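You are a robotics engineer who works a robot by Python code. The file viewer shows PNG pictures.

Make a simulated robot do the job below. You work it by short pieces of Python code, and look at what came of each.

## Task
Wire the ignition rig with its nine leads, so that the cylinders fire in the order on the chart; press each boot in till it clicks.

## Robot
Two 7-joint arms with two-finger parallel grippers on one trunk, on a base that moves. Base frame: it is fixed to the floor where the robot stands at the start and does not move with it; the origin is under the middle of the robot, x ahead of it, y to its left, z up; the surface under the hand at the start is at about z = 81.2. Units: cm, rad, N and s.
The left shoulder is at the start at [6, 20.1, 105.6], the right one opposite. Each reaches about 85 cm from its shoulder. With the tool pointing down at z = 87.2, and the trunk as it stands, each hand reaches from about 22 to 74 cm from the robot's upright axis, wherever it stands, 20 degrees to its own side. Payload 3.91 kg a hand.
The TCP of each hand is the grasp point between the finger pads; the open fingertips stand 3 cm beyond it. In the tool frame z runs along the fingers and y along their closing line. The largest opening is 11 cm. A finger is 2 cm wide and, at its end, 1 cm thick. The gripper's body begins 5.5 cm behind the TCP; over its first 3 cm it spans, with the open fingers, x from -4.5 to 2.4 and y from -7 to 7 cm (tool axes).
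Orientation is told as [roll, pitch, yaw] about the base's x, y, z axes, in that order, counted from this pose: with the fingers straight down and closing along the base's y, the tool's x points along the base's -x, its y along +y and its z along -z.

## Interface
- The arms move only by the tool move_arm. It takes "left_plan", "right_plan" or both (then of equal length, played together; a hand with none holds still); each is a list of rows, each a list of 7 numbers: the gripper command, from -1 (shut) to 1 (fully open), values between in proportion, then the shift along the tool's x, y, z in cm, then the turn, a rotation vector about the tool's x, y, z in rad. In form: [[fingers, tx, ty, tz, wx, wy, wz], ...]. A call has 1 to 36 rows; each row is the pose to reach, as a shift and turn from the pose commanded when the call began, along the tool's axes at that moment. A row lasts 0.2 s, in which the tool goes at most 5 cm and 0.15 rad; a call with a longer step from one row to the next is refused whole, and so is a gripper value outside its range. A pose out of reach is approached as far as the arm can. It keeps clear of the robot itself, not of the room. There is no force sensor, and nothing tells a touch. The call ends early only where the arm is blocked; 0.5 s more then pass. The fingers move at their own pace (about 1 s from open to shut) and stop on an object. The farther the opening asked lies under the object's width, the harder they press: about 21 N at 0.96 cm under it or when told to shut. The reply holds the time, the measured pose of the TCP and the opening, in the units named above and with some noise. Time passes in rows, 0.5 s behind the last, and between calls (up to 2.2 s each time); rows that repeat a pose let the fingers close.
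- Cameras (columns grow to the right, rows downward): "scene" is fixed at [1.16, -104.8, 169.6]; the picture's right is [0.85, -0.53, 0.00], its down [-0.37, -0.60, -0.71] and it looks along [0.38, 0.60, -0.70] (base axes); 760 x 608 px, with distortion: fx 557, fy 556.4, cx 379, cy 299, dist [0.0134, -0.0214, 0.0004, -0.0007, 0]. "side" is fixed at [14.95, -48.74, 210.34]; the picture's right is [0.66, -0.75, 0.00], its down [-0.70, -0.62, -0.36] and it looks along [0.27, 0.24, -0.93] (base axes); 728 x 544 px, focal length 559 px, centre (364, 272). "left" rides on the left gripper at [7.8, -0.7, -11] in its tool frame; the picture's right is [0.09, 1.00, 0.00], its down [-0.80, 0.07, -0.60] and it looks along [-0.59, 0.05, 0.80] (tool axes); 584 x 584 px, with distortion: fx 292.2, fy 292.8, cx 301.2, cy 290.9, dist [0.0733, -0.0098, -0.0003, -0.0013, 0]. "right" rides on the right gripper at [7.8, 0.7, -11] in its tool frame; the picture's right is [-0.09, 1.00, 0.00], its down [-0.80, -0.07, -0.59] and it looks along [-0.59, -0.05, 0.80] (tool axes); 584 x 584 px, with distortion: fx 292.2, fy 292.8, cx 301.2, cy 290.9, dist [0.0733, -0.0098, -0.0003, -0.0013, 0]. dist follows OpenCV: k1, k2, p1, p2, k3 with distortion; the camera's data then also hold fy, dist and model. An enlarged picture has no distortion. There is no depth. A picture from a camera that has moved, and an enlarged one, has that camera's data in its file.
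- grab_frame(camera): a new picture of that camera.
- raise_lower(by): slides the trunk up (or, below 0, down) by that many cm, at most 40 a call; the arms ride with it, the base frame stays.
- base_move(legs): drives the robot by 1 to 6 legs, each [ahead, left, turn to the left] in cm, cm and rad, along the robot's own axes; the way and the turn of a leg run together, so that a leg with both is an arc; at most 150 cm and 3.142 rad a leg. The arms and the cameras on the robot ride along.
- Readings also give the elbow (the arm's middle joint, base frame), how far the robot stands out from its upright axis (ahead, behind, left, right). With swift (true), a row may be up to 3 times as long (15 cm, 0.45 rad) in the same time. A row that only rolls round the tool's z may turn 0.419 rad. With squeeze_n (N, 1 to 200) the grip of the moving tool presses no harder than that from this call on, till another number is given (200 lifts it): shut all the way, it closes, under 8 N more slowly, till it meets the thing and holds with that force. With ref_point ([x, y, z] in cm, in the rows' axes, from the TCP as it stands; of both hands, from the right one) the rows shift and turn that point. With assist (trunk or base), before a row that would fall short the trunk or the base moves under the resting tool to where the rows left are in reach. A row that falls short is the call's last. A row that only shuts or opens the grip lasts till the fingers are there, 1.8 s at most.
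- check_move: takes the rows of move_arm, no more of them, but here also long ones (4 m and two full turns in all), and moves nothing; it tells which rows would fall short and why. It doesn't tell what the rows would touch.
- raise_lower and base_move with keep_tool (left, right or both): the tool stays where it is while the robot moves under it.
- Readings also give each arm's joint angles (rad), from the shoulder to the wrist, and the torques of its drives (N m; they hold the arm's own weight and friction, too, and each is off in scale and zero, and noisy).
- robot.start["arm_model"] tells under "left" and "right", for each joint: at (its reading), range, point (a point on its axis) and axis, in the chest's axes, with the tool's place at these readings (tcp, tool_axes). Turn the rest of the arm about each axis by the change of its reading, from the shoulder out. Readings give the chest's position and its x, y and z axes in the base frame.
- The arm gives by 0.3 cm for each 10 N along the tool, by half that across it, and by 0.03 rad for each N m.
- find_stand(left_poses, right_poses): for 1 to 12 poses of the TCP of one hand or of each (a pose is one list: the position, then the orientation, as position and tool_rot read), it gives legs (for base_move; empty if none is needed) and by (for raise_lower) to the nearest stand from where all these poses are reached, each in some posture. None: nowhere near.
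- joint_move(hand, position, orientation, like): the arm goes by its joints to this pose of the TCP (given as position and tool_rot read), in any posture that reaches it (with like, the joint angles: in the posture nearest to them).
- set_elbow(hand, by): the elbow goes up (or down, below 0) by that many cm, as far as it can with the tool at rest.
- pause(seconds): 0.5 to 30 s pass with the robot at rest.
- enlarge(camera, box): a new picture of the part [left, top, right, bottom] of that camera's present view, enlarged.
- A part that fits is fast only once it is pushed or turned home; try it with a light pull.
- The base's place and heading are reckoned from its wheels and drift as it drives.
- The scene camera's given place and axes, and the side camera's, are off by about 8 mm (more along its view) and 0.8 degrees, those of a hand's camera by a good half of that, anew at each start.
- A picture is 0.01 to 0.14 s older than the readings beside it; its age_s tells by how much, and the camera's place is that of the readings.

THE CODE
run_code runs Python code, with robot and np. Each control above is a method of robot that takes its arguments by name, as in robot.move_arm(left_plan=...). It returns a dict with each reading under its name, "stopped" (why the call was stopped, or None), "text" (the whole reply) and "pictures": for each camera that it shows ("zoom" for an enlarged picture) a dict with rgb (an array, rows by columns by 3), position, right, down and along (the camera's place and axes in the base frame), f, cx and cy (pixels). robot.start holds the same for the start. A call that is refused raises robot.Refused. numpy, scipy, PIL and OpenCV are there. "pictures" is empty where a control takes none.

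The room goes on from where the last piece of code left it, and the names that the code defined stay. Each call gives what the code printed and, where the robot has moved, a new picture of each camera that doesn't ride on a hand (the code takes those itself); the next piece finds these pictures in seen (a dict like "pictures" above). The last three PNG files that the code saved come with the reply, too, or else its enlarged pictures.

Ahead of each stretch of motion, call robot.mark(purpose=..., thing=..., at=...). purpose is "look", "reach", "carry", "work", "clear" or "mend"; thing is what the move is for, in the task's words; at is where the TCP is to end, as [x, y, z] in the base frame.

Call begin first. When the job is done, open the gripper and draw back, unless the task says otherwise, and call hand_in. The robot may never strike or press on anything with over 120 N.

Request:
begin()

```text
The code runs in /workdir/runs/start0.
time: 0.0
left_position: [38.64, 22.21, 118.15]
left_tool_rot: [0.001, 0.002, 0.0]
left_width: 10.97
left_joint angles: [-0.264, 0.079, 0.021, 1.548, -0.337, 1.613, 0.288]
left_joint torques: [-2.1, -5.41, 2.07, -6.22, 0.05, 0.02, -0.01]
left_elbow: [8.63, 31.08, 137.54]
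right_position: [40.21, -19.09, 110.6]
right_tool_rot: [-0.001, 0.0, 0.0]
right_width: 11.01
right_joint angles: [-0.119, 0.175, 0.182, 1.714, -0.372, 1.379, 0.396]
right_joint torques: [-2.46, -8.53, 2.0, -5.62, 0.0, -0.04, 0.0]
right_elbow: [11.68, -30.72, 137.03]
trunk travel left (down, up): [-50.0, 9.0]
robot x, y, heading: [-0.26, 0.26, -0.001]
stands out: [45.1, 28.7, 38.1, 38.0]
chest position: [0.07, -0.0, 105.62]
chest axes: [[1.0, 0.0, -0.0013], [0.0, 1.0, 0.0], [0.0013, 0.0, 1.0]]
at 0 s; pictures: scene, side
```

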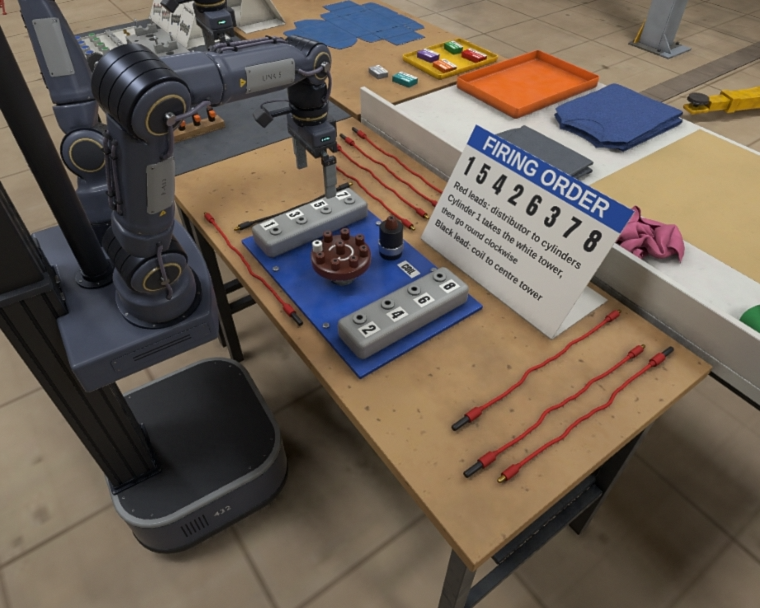

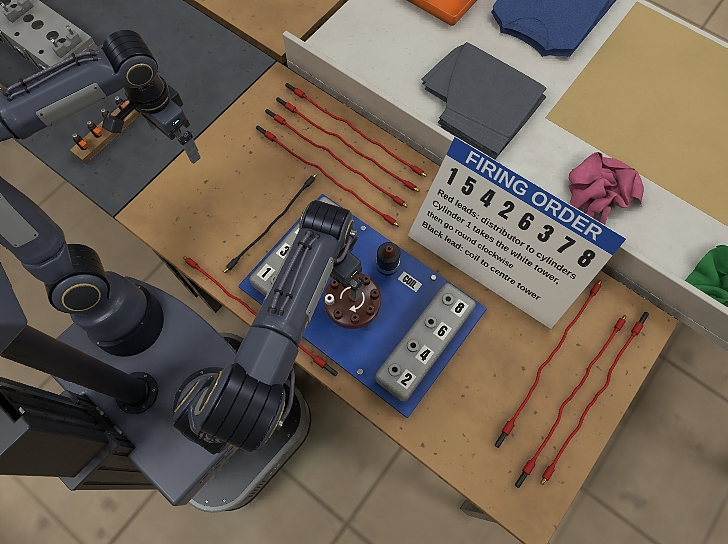

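```python
print(robot.start.keys())
print(robot.start['pictures'].keys())
for k,v in robot.start['pictures'].items():
    print(k,{a:b for a,b in v.items() if a!='rgb'})
print(robot.start['arm_model'])
import os
from PIL import Image
def save(p,name,scale=1):
    im=Image.fromarray(p['rgb'] if isinstance(p,dict) else p)
    if scale!=1: im=im.resize((int(im.width*scale),int(im.height*scale)),Image.LANCZOS)
    im.save(name)
L0=robot.grab_frame(camera='left');R0=robot.grab_frame(camera='right')
print(L0['text']); print({a:b for a,b in L0['pictures']['left'].items() if a!='rgb'})
save(L0['pictures']['left'],'l0.png',1.5);save(R0['pictures']['right'],'r0.png',1.5)
z=robot.enlarge(camera='scene',box=[230,170,490,380]);save(z['pictures']['zoom'],'z0.png')
print({a:b for a,b in z['pictures']['zoom'].items() if a!='rgb'}, z['pictures']['zoom']['rgb'].shape)
```

```text
dict_keys(['stopped', 'text', 'time', 'left_position', 'left_tool_rot', 'left_width', 'left_joint angles', 'left_joint torques', 'left_elbow', 'right_position', 'right_tool_rot', 'right_width', 'right_joint angles', 'right_joint torques', 'right_elbow', 'trunk travel left (down, up)', 'robot x, y, heading', 'stands out', 'chest position', 'chest axes', 'pictures', 'arm_model'])
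dict_keys(['scene', 'right', 'left', 'side'])
scene {'position': array([   1.16, -104.8 ,  169.6 ]), 'right': array([ 0.8471, -0.5314,  0.    ]), 'down': array([-0.3734, -0.5952, -0.7115]), 'along': array([ 0.3781,  0.6028, -0.7027]), 'f': 557.0, 'cx': 379.0, 'cy': 299.0, 'fy': 556.4, 'dist': array([ 0.0134, -0.0214,  0.0004, -0.0007,  0.    ]), 'model': 'radial', 'age_s': 0.046}
right {'position': array([ 32.47, -18.44, 121.75]), 'right': array([8.810e-02, 9.961e-01, 2.000e-04]), 'down': array([ 0.8022, -0.071 ,  0.5929]), 'along': array([ 0.5905, -0.052 , -0.8053]), 'f': 292.2, 'cx': 301.2, 'cy': 290.9, 'fy': 292.8, 'dist': array([ 0.0733, -0.0098, -0.0003, -0.0013,  0.    ]), 'model': 'radial', 'age_s': 0.016}
left {'position': array([ 30.85,  21.53, 129.13]), 'right': array([-8.92e-02,  9.96e-01,  6.00e-04]), 'down': array([0.8028, 0.0715, 0.5919]), 'along': array([ 0.5895,  0.0533, -0.8061]), 'f': 292.2, 'cx': 301.2, 'cy': 290.9, 'fy': 292.8, 'dist': array([ 0.0733, -0.0098, -0.0003, -0.0013,  0.    ]), 'model': 'radial', 'age_s': 0.026}
side {'position': array([ 14.95, -48.74, 210.34]), 'right': array([ 0.6638, -0.7479,  0.    ]), 'down': array([-0.6977, -0.6192, -0.3602]), 'along': array([ 0.2694,  0.2391, -0.9329]), 'f': 558.7, 'cx': 364.0, 'cy': 272.0, 'age_s': 0.015}
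{'left': {'at': [-0.26354, 0.07941, 0.02164, 1.54828, -0.33737, 1.61338, 0.28763], 'range': [[-2.25147, 2.25147], [-1.46608, 2.05949], [-2.56563, 2.56563], [0.03491, 2.6529], [-2.86234, 2.86234], [-2.00713, 2.00713], [-3.00197, 3.00197]], 'point': [[5.88, 14.62, -15.09], [5.86, 20.14, 0.03], [6.63, 23.4, 9.6], [8.41, 31.03, 31.93], [17.97, 28.2, 32.37], [38.3, 22.19, 33.31], [38.31, 22.19, 26.31]], 'axis': [[-0.0012, 0.3429, 0.9394], [0.261, 0.9069, -0.3307], [-0.0753, -0.3224, -0.9436], [0.2818, 0.9008, -0.3303], [-0.958, 0.2834, -0.0443], [0.2837, 0.9589, 0.0005], [-0.0017, 0.0, 1.0]], 'slides': [False, False, False, False, False, False, False], 'tcp': [38.33, 22.19, 12.81], 'tool_axes': [[-1.0, 0.0, -0.0017], [0.0, 1.0, 0.0], [0.0017, 0.0, -1.0]]}, 'right': {'at': [-0.11938, 0.17418, 0.18221, 1.71339, -0.37245, 1.37846, 0.39549], 'range': [[-2.25147, 2.25147], [-1.46608, 2.05949], [-2.56563, 2.56563], [0.03491, 2.6529], [-2.86234, 2.86234], [-2.00713, 2.00713], [-3.00197, 3.00197]], 'point': [[5.88, -14.63, -15.09], [5.86, -20.15, 0.03], [7.59, -23.37, 9.48], [11.63, -30.91, 31.55], [20.68, -27.14, 29.65], [39.91, -19.13, 25.63], [39.93, -19.12, 18.63]], 'axis': [[0.0012, 0.3429, -0.9394], [-0.1196, 0.9327, 0.3403], [0.1708, -0.3184, 0.9325], [-0.2948, 0.8865, 0.3567], [0.9064, 0.3776, -0.1895], [-0.3847, 0.923, -0.0006], [0.0019, 0.0001, -1.0]], 'slides': [False, False, False, False, False, False, False], 'tcp': [39.95, -19.12, 5.13], 'tool_axes': [[-1.0, 0.0006, -0.0019], [0.0006, 1.0, 0.0001], [0.0019, 0.0001, -1.0]]}}
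taken
{'position': array([ 30.85,  21.53, 129.13]), 'right': array([-8.92e-02,  9.96e-01,  6.00e-04]), 'down': array([0.8028, 0.0715, 0.5919]), 'along': array([ 0.5895,  0.0533, -0.8061]), 'f': 292.2, 'cx': 301.2, 'cy': 290.9, 'fy': 292.8, 'dist': array([ 0.0733, -0.0098, -0.0003, -0.0013,  0.    ]), 'model': 'radial', 'age_s': 0.026}
{'position': array([   1.16, -104.8 ,  169.6 ]), 'right': array([ 0.8471, -0.5314,  0.    ]), 'down': array([-0.3734, -0.5952, -0.7115]), 'along': array([ 0.3781,  0.6028, -0.7027]), 'f': 1608.1, 'cx': 434.5, 'cy': 372.6, 'age_s': 0.046} (607, 760, 3)
at 0 s; pictures: l0.png, r0.png, z0.png
```

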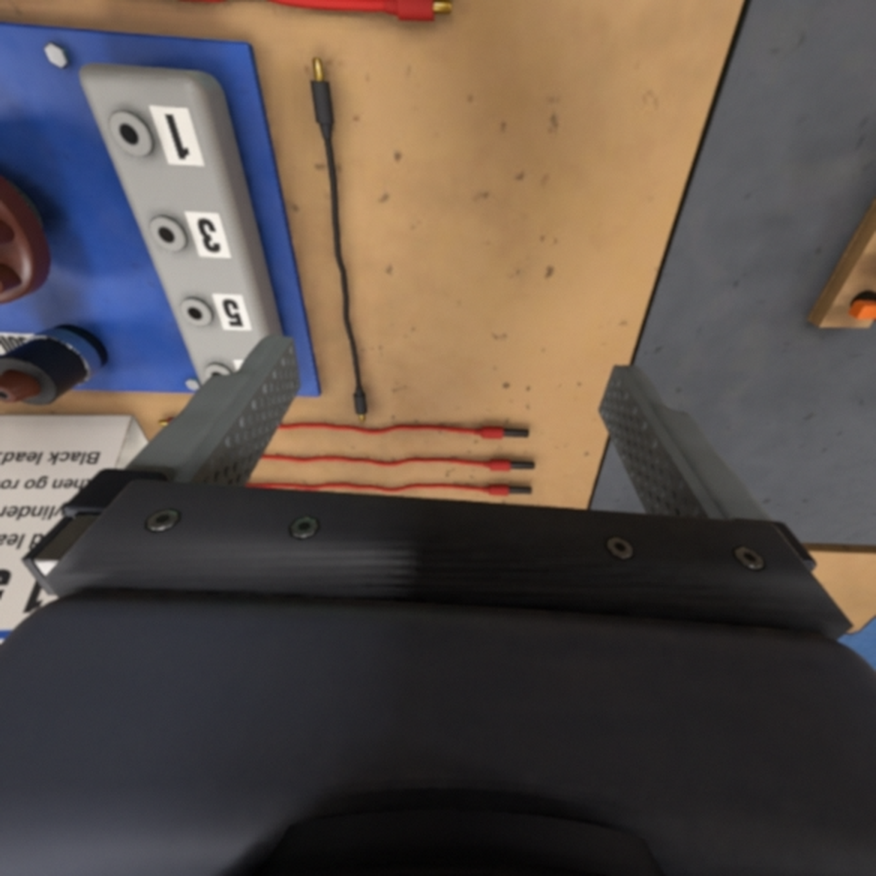

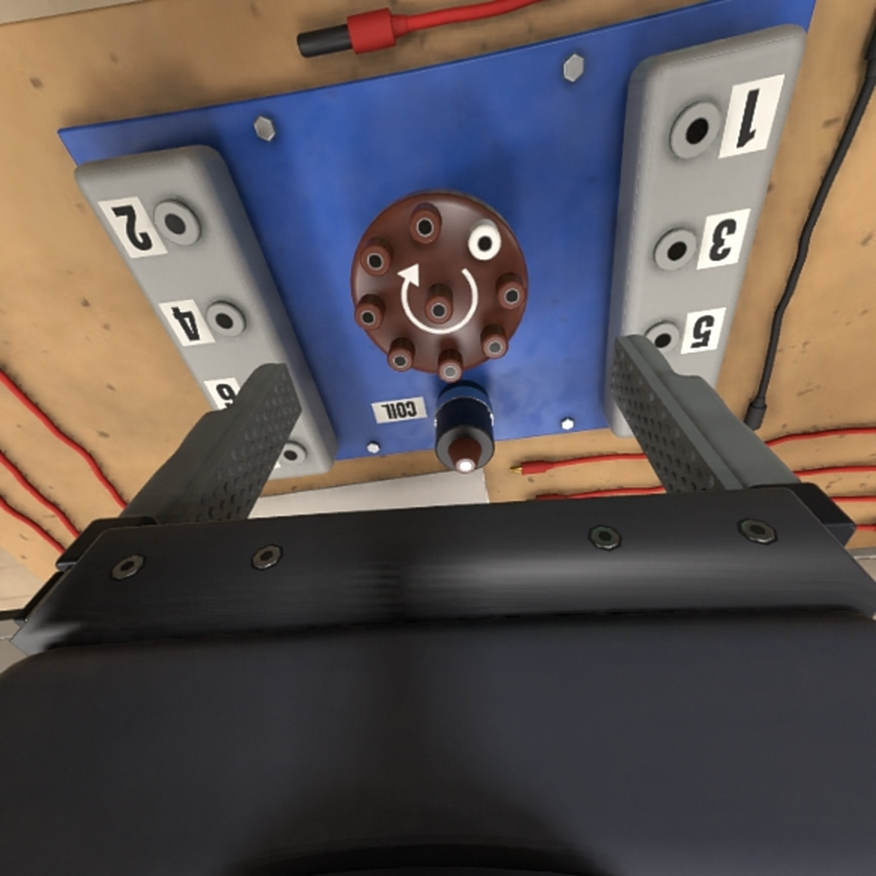

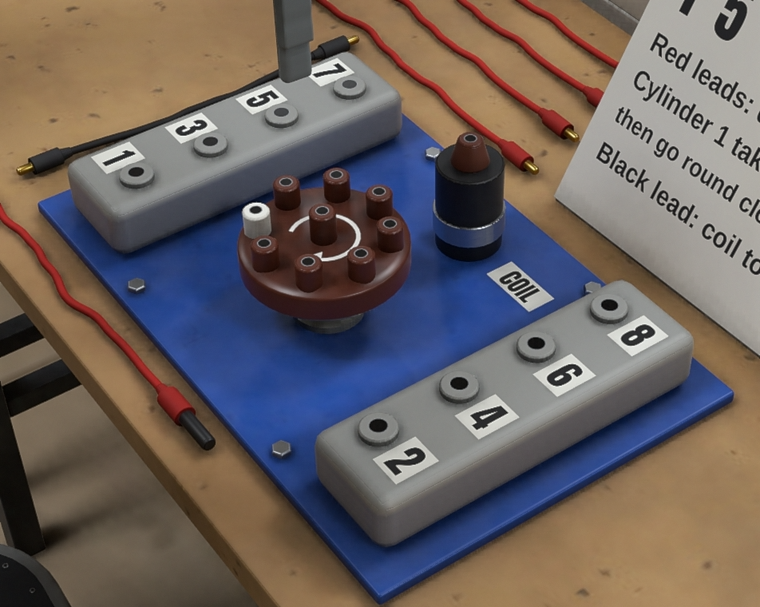

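```python
def zoom(cam,box,name):
    z=robot.enlarge(camera=cam,box=box)['pictures']['zoom'];save(z,name);return z
z1=zoom('scene',[430,400,550,496],'z1.png')
z2=zoom('scene',[580,295,700,391],'z2.png')
z3=zoom('scene',[410,110,660,340],'z3.png')
```

```text
at 0 s; pictures: z1.png, z2.png, z3.png
```

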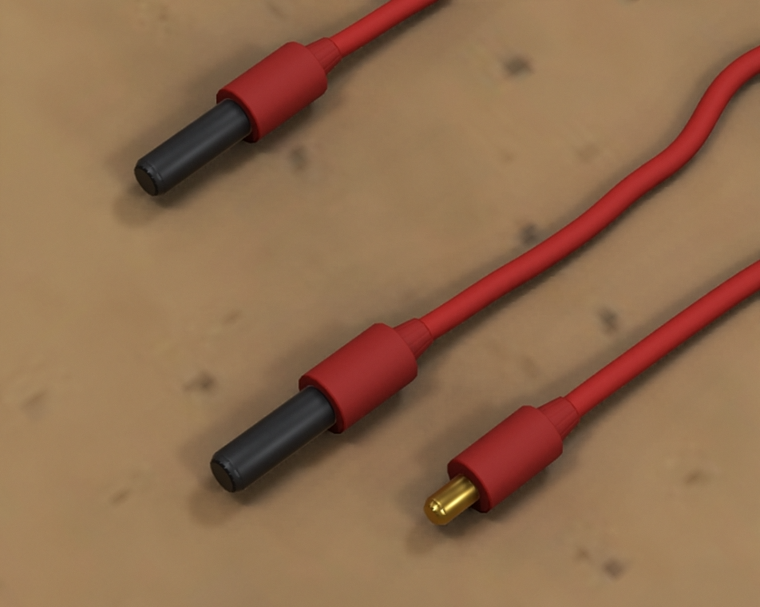

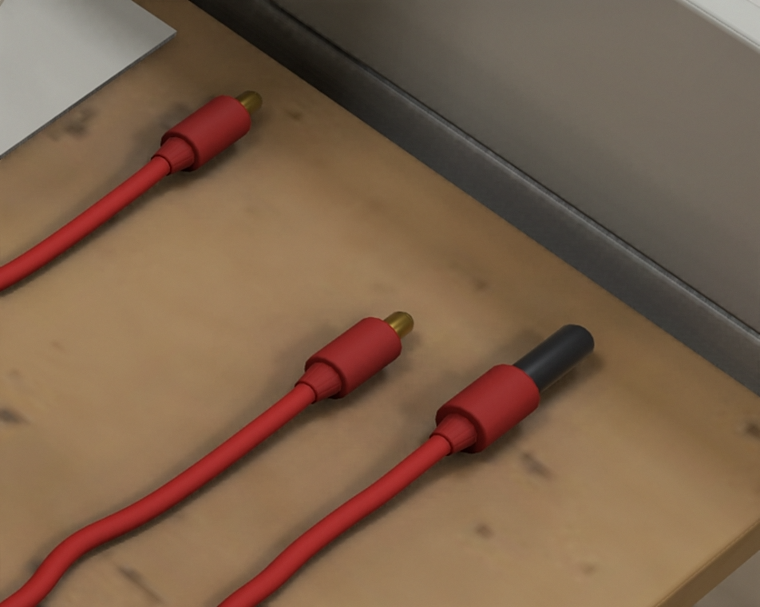

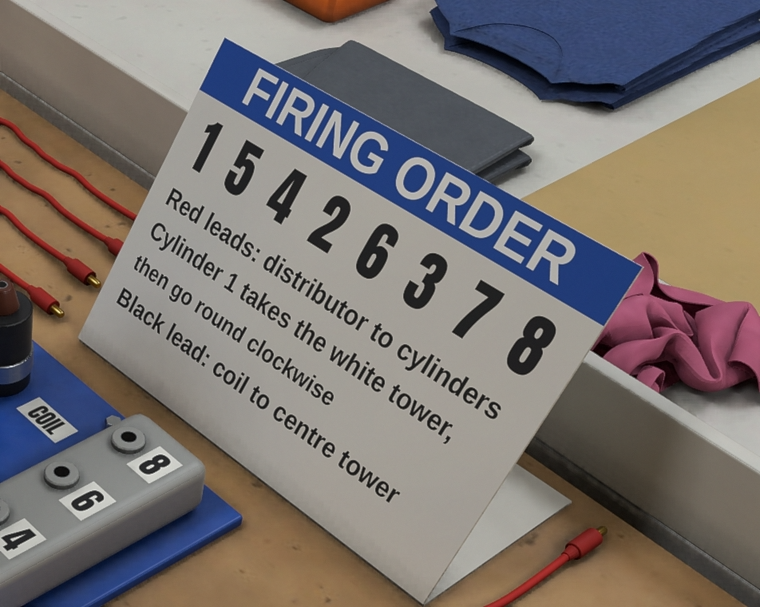

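```python
z4=zoom('side',[240,70,440,235],'z4.png')
z5=zoom('right',[222,110,362,330],'z5.png')
z6=zoom('scene',[300,205,420,301],'z6.png')
```

```text
at 0 s; pictures: z4.png, z5.png, z6.png
```

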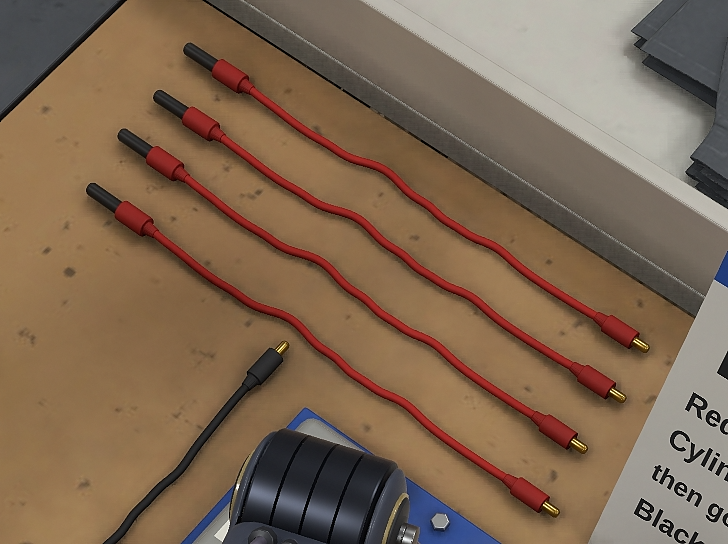

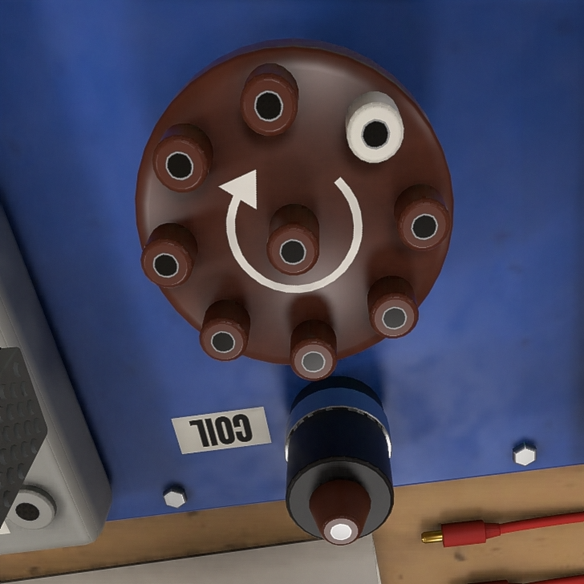

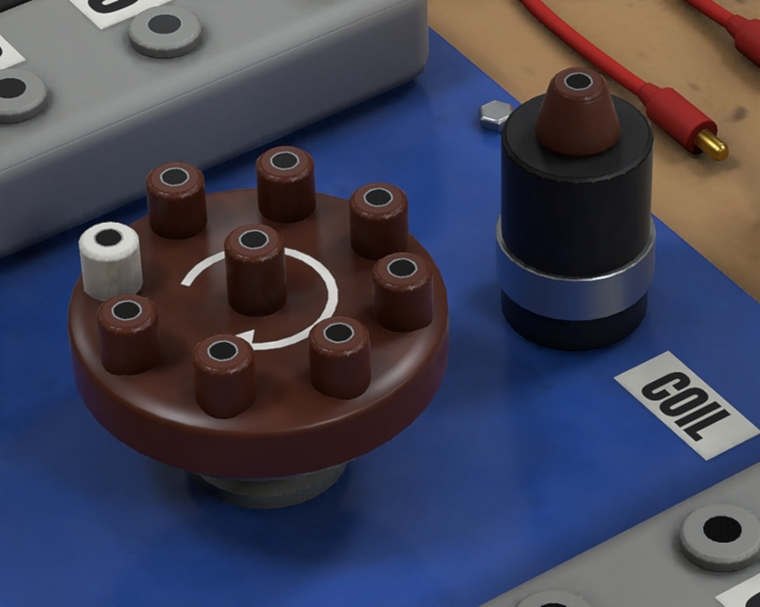

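```python
import cv2, pickle
from scipy.spatial.transform import Rotation as Rot
from scipy.optimize import least_squares
np.set_printoptions(precision=3,suppress=True,linewidth=160)
def camR(p):
    R=np.array([p['right'],p['down'],p['along']],float)
    u,s,vt=np.linalg.svd(R);return u@vt
def Kmat(p): return np.array([[p['f'],0,p['cx']],[0,p.get('fy',p['f']),p['cy']],[0,0,1.]])
def undist(p,uv):
    uv=np.array(uv,float).reshape(-1,1,2)
    d=p.get('dist',None)
    return cv2.undistortPoints(uv,Kmat(p),None if d is None else np.array(d,float)).reshape(-1,2)
def ray(p,uv):
    n=undist(p,uv)[0];d=camR(p).T@np.array([n[0],n[1],1.]);return np.array(p['position'],float),d/np.linalg.norm(d)
def onz(p,uv,z):
    o,d=ray(p,uv);return o+d*(z-o[2])/d[2]
def proj(p,X):
    X=np.array(X,float).reshape(-1,3);c=(X-p['position'])@camR(p).T
    d=p.get('dist',None)
    uv,_=cv2.projectPoints(c,np.zeros(3),np.zeros(3),Kmat(p),None if d is None else np.array(d,float))
    return uv.reshape(-1,2)
def tri(rays):
    A=np.zeros((3,3));b=np.zeros(3)
    for o,d in rays:
        M=np.eye(3)-np.outer(d,d);A+=M;b+=M@o
    X=np.linalg.solve(A,b)
    return X,[float(np.linalg.norm(np.cross(X-o,d))) for o,d in rays]
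S0=robot.start['pictures']
for n,a,b in [('centre',(340,243.5),(352,296)),('cyl2',(359.5,316),(394,370)),('cyl8',(438.5,275.5),(447,299)),('coil',(391,217.5),(389,250))]:
    print(n,tri([ray(S0['scene'],a),ray(S0['side'],b)]))
for n,uv in [('tableFR',(474,566)),('tableBR',(712,370)),('R1stub',(459,424)),('R3pin',(502,480)),('R3stub',(668,352)),('Nstub',(298,320)),('Npin',(207,214))]:
    print(n,onz(S0['scene'],uv,81.2))
za=zoom('scene',[240,90,360,210],'za.png')
zb=zoom('side',[90,50,230,170],'zb.png')
zc=zoom('side',[310,230,500,420],'zc.png')
```

```text
centre (array([ 43.197, -20.875,  93.902]), [0.62625797669636, 0.6262579766963656])
cyl2 (array([ 37.729, -38.016,  89.584]), [0.666775060191421, 0.6667750601913949])
cyl8 (array([ 58.178, -36.542,  89.386]), [0.7090190403499906, 0.7090190403499904])
coil (array([ 56.64 , -20.108,  94.996]), [0.7112125652523127, 0.7112125652523197])
tableFR [ 30.279 -85.543  81.2  ]
tableBR [ 94.389 -81.446  81.2  ]
R1stub [ 43.793 -64.527  81.2  ]
R3pin [ 43.167 -77.134  81.2  ]
R3stub [ 90.87  -73.725  81.2  ]
Nstub [ 30.353 -25.119  81.2  ]
Npin [27.046 22.774 81.2  ]
at 0 s; pictures: za.png, zb.png, zc.png
```

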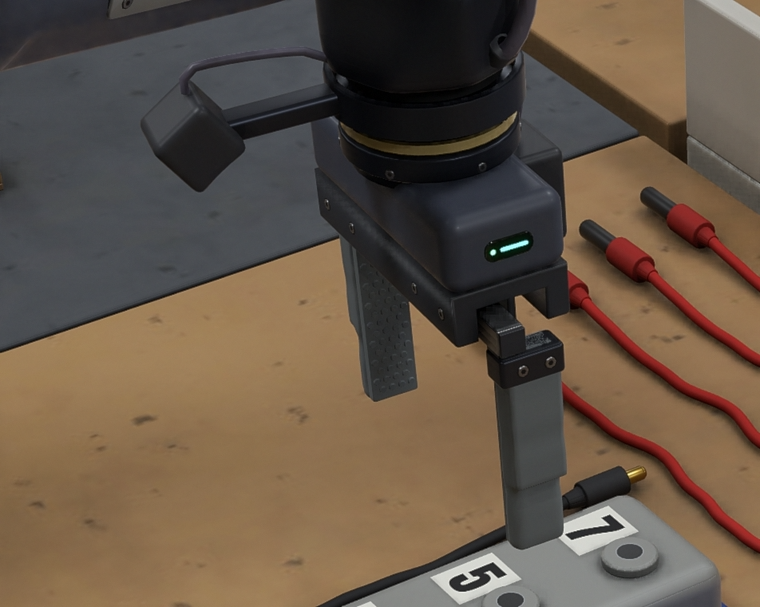

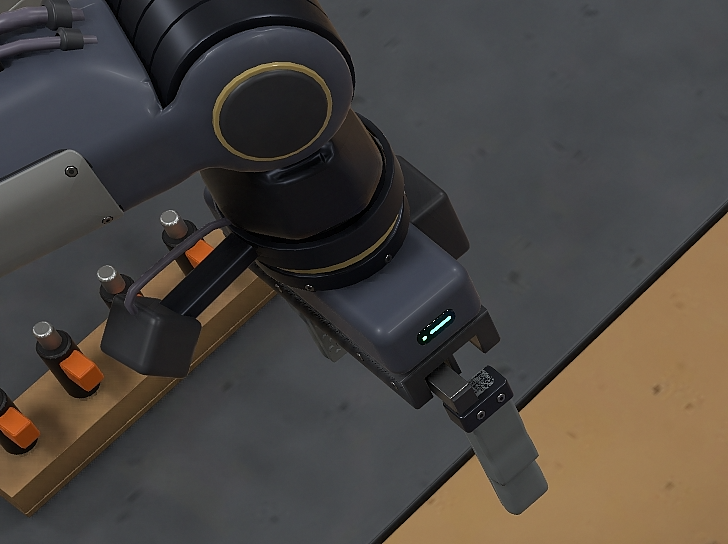

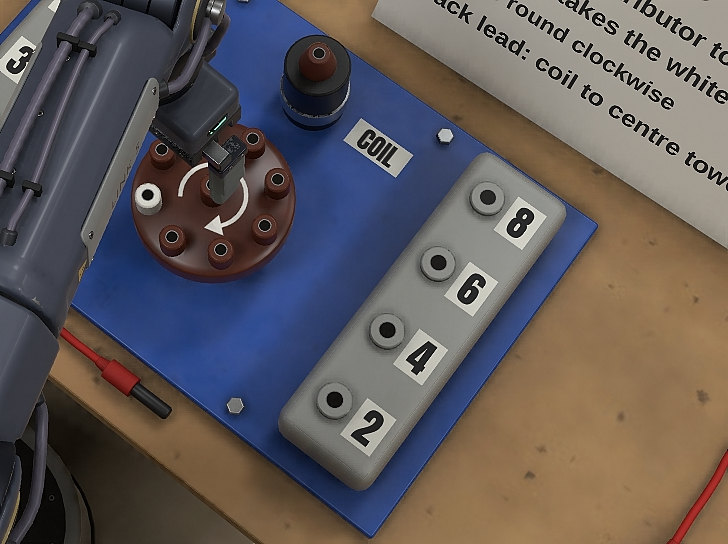

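```python
from PIL import ImageDraw
def zoomat(cam,uv,half):
    W,H={'scene':(760,608),'side':(728,544),'left':(584,584),'right':(584,584)}[cam]
    hw=half;hh=half*H/W
    l=int(round(min(max(uv[0]-hw,0),W-2*hw)));t=int(round(min(max(uv[1]-hh,0),H-2*hh)))
    return robot.enlarge(camera=cam,box=[l,t,int(l+2*hw),int(t+round(2*hh))])['pictures']['zoom']
def conv(p,uv,q):
    n=undist(p,uv)[0];return np.array([q['f']*n[0]+q['cx'],q.get('fy',q['f'])*n[1]+q['cy']])
def holefit(z,uv,r):
    # edge by radial gradient, ellipse fit
    g=cv2.GaussianBlur(z['rgb'].astype(np.float32).mean(2),(0,0),0.8)
    from scipy.ndimage import map_coordinates
    c=np.array(uv,float)
    for it in range(3):
        pts=[]
        for a in np.linspace(0,2*np.pi,48,endpoint=False):
            rr=np.arange(0.3*r,1.45*r,0.25)
            v=map_coordinates(g,[c[1]+rr*np.sin(a),c[0]+rr*np.cos(a)],order=1)
            d=np.gradient(v);k=np.argmax(d)
            pts.append(c+rr[k]*np.array([np.cos(a),np.sin(a)]))
        pts=np.array(pts,np.float32)
        e=cv2.fitEllipse(pts)
        c=np.array(e[0])
    return c,e
# rough pixel places in the start pictures
rough={'scene':{},'side':{},'right':{},'left':{}}
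def fromzoom(z,uv,cam):
    n=undist(z,uv)[0];p=S0[cam];X=p['position']+camR(p).T@np.array([n[0],n[1],1])*50;return proj(p,X)[0]
z0=z['pictures']['zoom']
for k,uv in dict(c1=(136,173),c3=(210,142),c5=(281,112),c7=(348,84),c2=(379,425),c4=(459,383),c6=(536,343),c8=(609,305)).items(): rough['scene'][k]=fromzoom(z0,uv,'scene')
for k,uv in dict(t1=(109,237),t5=(175,176),t4=(284,160),t2=(378,197),t6=(402,267),t3=(339,332),t7=(223,350),t8=(127,310),tc=(254,239),coil=(578,81)).items(): rough['scene'][k]=fromzoom(z6,uv,'scene')
for k,uv in dict(t1=(148,195),t5=(162,150),t2=(253,139),t6=(279,179),t3=(266,224),t7=(221,249),t8=(172,237),coil=(318,54),c2=(334,400),c4=(387,330),c6=(438,263),c8=(488,197)).items(): rough['side'][k]=fromzoom(zc,uv,'side')
for k,uv in dict(t1=(375,133),t5=(425,227),t4=(394,317),t2=(313,361),t6=(223,341),t3=(166,265),t7=(179,164),t8=(268,105),tc=(292,251),coil=(341,531)).items(): rough['right'][k]=fromzoom(z5,uv,'right')
for k,uv in dict(c1=(696,129),c3=(677,250),c5=(663,340),c2=(175,223),c4=(224,320),c8=(290,454)).items(): rough['right'][k]=np.array(uv)/1.5
for k,uv in dict(c1=(128,133),c3=(166,234),c5=(195,313)).items(): rough['left'][k]=np.array(uv)/1.5
OBS=[]  # cam, name, normalized xy, cam pos, camR, sigma
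tiles=[]
for cam in rough:
    for k,uv in rough[cam].items():
        zz=zoomat(cam,uv,{'scene':60,'side':58,'left':48,'right':48}[cam])
        u=conv(S0[cam],uv,zz)
        dist={'scene':120,'side':125,'left':42,'right':32}[cam]
        r=zz['f']*(0.52 if k[0]=='c' and k!='coil' else 0.33)/dist
        c,e=holefit(zz,u,r)
        im=zz['rgb'].copy();cv2.ellipse(im,((e[0][0],e[0][1]),e[1],e[2]),(0,255,0),1)
        t=cv2.getRectSubPix(im,(int(4*r),int(4*r)),(float(c[0]),float(c[1])));t=cv2.resize(t,(120,120));cv2.putText(t,cam[:2]+k,(2,12),0,0.45,(255,255,0),1);tiles.append(t)
        OBS.append(dict(cam=cam,name=k,n=undist(zz,c)[0],pos=np.array(zz['position']),R=camR(zz),size=max(e[1])/zz['f']))
def sheet(tiles,name,ncol=10):
    tiles=list(tiles)
    while len(tiles)%ncol: tiles.append(np.zeros_like(tiles[0]))
    save(np.vstack([np.hstack(tiles[i:i+ncol]) for i in range(0,len(tiles),ncol)]),name)
sheet(tiles,'holes.png')
```

```text
at 0 s; pictures: holes.png
```

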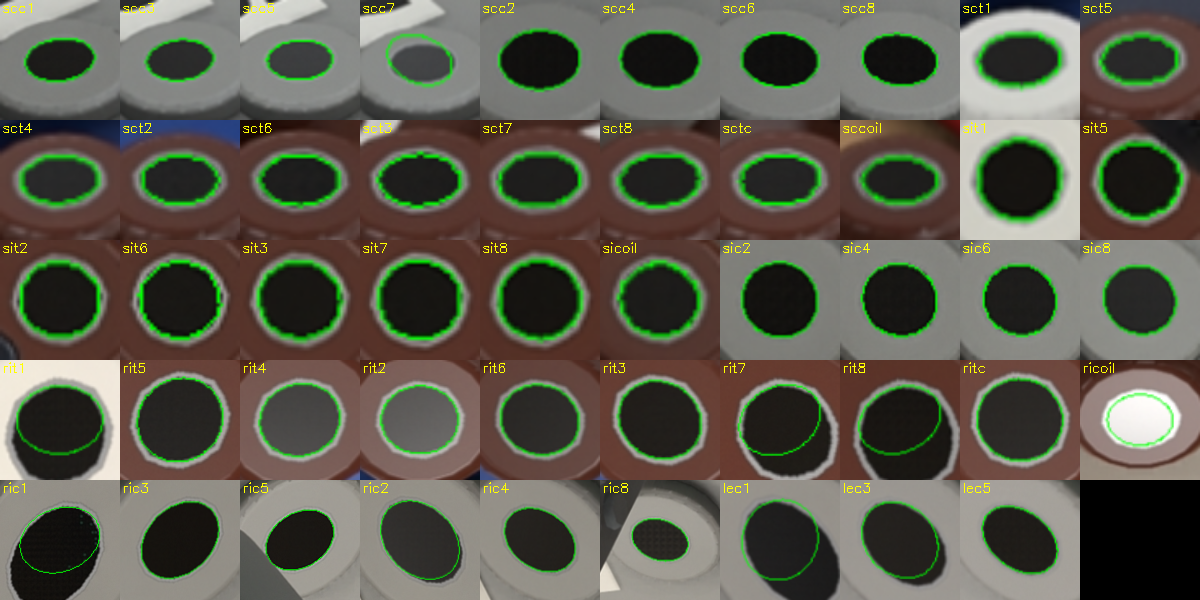

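```python
def regionfit(z,uv,r,tol=None):
    g=cv2.GaussianBlur(z['rgb'].astype(np.float32).mean(2),(0,0),0.7)
    x,y=int(round(uv[0])),int(round(uv[1]));R=int(2.6*r)
    x0,y0=max(x-R,0),max(y-R,0)
    sub=g[y0:y+R,x0:x+R];v=np.median(g[y-1:y+2,x-1:x+2])
    m=(np.abs(sub-v)<(tol or 22)).astype(np.uint8)
    n,lab=cv2.connectedComponents(m,connectivity=4);m=(lab==lab[y-y0,x-x0]).astype(np.uint8)
    cs,_=cv2.findContours(m,cv2.RETR_EXTERNAL,cv2.CHAIN_APPROX_NONE);cn=max(cs,key=len)
    e=cv2.fitEllipse(cn);e=((e[0][0]+x0,e[0][1]+y0),(e[1][0]+1,e[1][1]+1),e[2])
    return np.array(e[0]),e
OBS=[];tiles=[]
for cam in rough:
    for k,uv in rough[cam].items():
        zz=zoomat(cam,uv,{'scene':60,'side':58,'left':48,'right':48}[cam])
        u=conv(S0[cam],uv,zz)
        dist={'scene':120,'side':125,'left':36,'right':28}[cam]
        r=zz['f']*(0.55 if k[0]=='c' and k!='coil' else 0.37)/dist
        c,e=regionfit(zz,u,r)
        im=zz['rgb'].copy();cv2.ellipse(im,e,(0,255,0),1)
        t=cv2.getRectSubPix(im,(int(4*r),int(4*r)),(float(c[0]),float(c[1])));t=cv2.resize(t,(120,120));cv2.putText(t,cam[:2]+k,(2,12),0,0.45,(255,255,0),1);tiles.append(t)
        OBS.append(dict(cam=cam,name=k,n=undist(zz,c)[0],pos=np.array(zz['position']),R=camR(zz),size=max(e[1])/zz['f']))
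sheet(tiles,'holes.png')
# top-down views of the table from each camera
def ortho(p,x0,x1,y0,y1,zh,s):
    xs=np.arange(x1,x0,-1/s);ys=np.arange(y1,y0,-1/s)
    X,Y=np.meshgrid(xs,ys,indexing='ij');P=np.stack([X,Y,np.full_like(X,zh)],-1).reshape(-1,3)
    uv=proj(p,P).reshape(len(xs),len(ys),2).astype(np.float32)
    return cv2.remap(p['rgb'],uv[...,0],uv[...,1],cv2.INTER_LINEAR)
save(np.vstack([ortho(S0[c],20,100,-95,55,81.2,7) for c in ['scene','side']]),'ortho.png')
```

```text
at 0 s; pictures: holes.png, ortho.png
```

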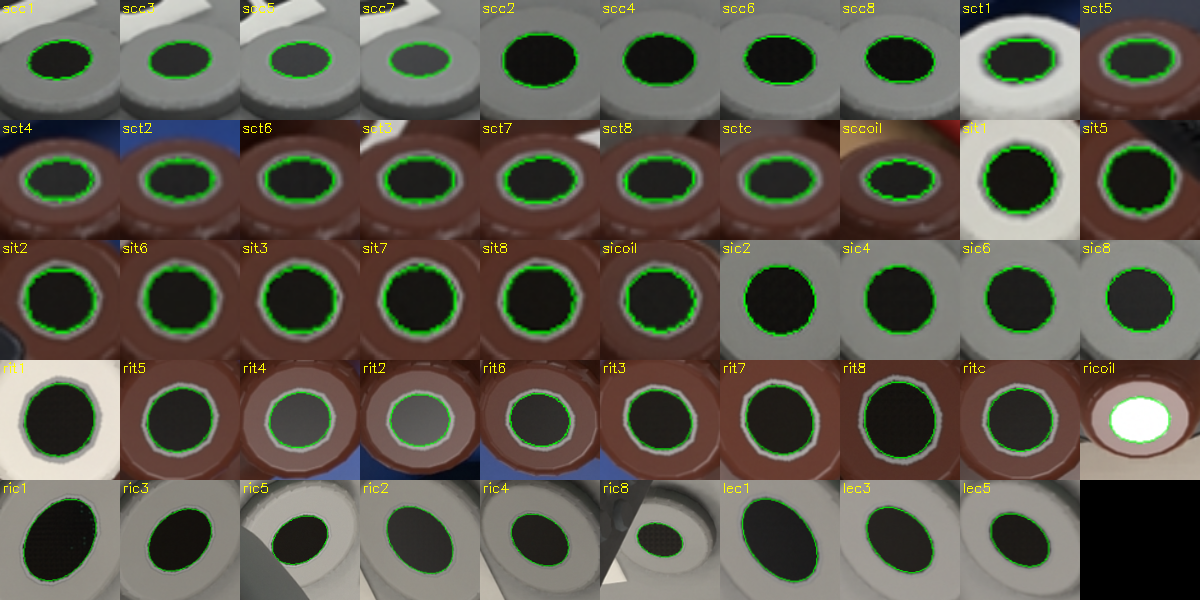

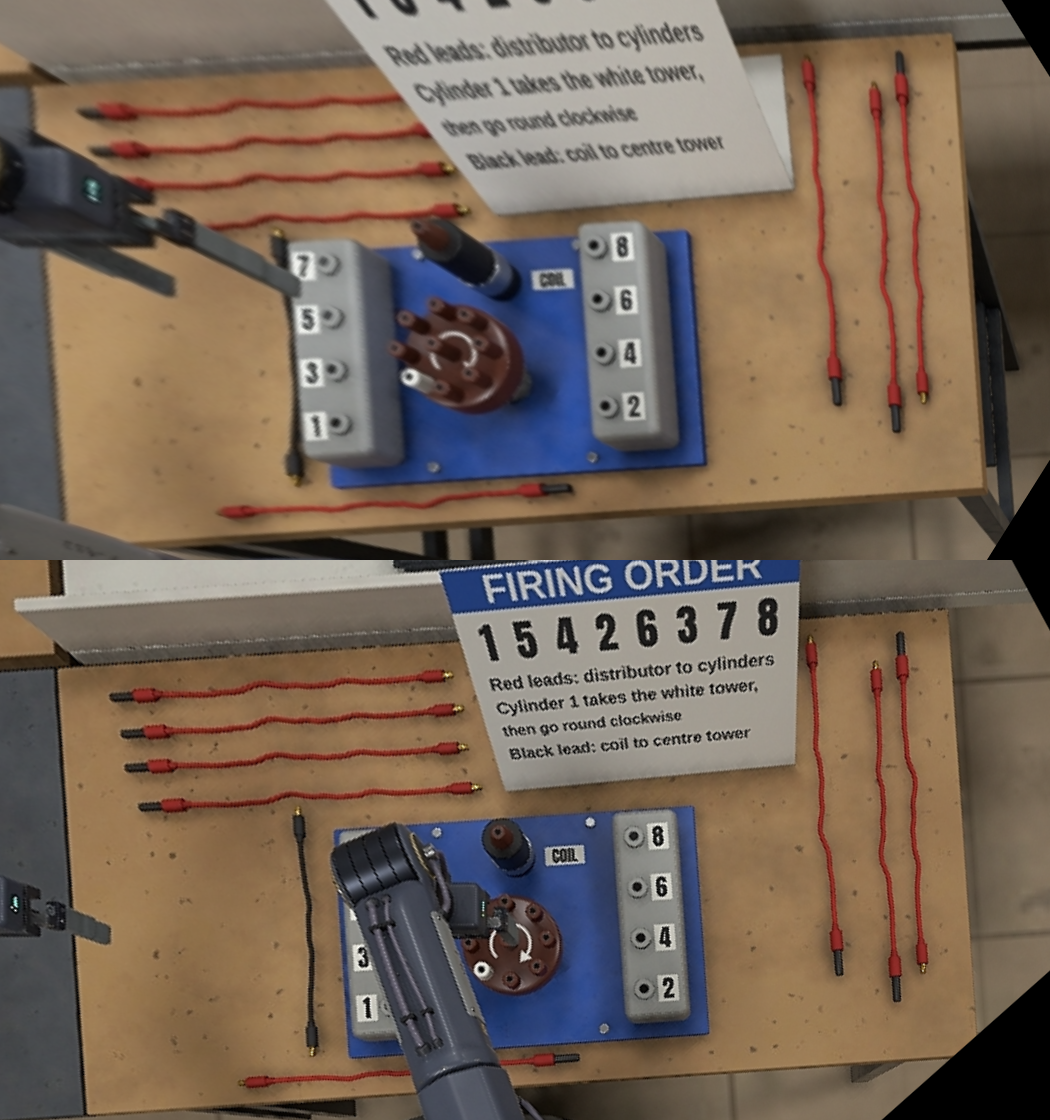

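```python
import time
def mosaic(cam,box,mag=4,tile=None):
    W,H={'scene':(760,608),'side':(728,544),'left':(584,584),'right':(584,584)}[cam]
    tw,th=W//mag,H//mag
    xs=np.unique(np.linspace(box[0],max(box[0],box[2]-tw),int(np.ceil((box[2]-box[0])/(tw*0.85)))).astype(int))
    ys=np.unique(np.linspace(box[1],max(box[1],box[3]-th),int(np.ceil((box[3]-box[1])/(th*0.85)))).astype(int))
    base=S0[cam];f=base['f']*mag
    out=dict(f=f,cx=(base['cx']-box[0])*mag,cy=(base['cy']-box[1])*mag)
    w,h=(box[2]-box[0])*mag,(box[3]-box[1])*mag
    acc=np.zeros((h,w,3),np.float32);wt=np.zeros((h,w),np.float32)
    for x in xs:
        for y in ys:
            zz=robot.enlarge(camera=cam,box=[int(x),int(y),int(x+tw),int(y+th)])['pictures']['zoom']
            s=f/zz['f'];M=np.array([[s,0,out['cx']-s*zz['cx']],[0,s,out['cy']-s*zz['cy']]])
            hh,ww=zz['rgb'].shape[:2]
            m=np.minimum.outer(np.minimum(np.arange(hh),np.arange(hh)[::-1]),np.minimum(np.arange(ww),np.arange(ww)[::-1])).astype(np.float32)
            mm=cv2.warpAffine(m,M,(w,h));acc+=cv2.warpAffine(zz['rgb'].astype(np.float32),M,(w,h))*mm[...,None];wt+=mm
    out.update(rgb=(acc/np.maximum(wt,1e-3)[...,None]).astype(np.uint8),position=np.array(zz['position']),right=zz['right'],down=zz['down'],along=zz['along'],cam=cam)
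    return out
t=time.time()
M0={'scene':mosaic('scene',[160,100,730,580]),'side':mosaic('side',[100,50,700,544]),'left':mosaic('left',[0,0,584,360],3),'right':mosaic('right',[0,0,584,380],3)}
print(time.time()-t)
save(M0['left'],'ml.png',0.8);save(M0['right'],'mr.png',0.8);save(M0['scene'],'ms.png',0.65)
```

```text
74.94110202789307
at 0 s; pictures: ml.png, mr.png, ms.png
```

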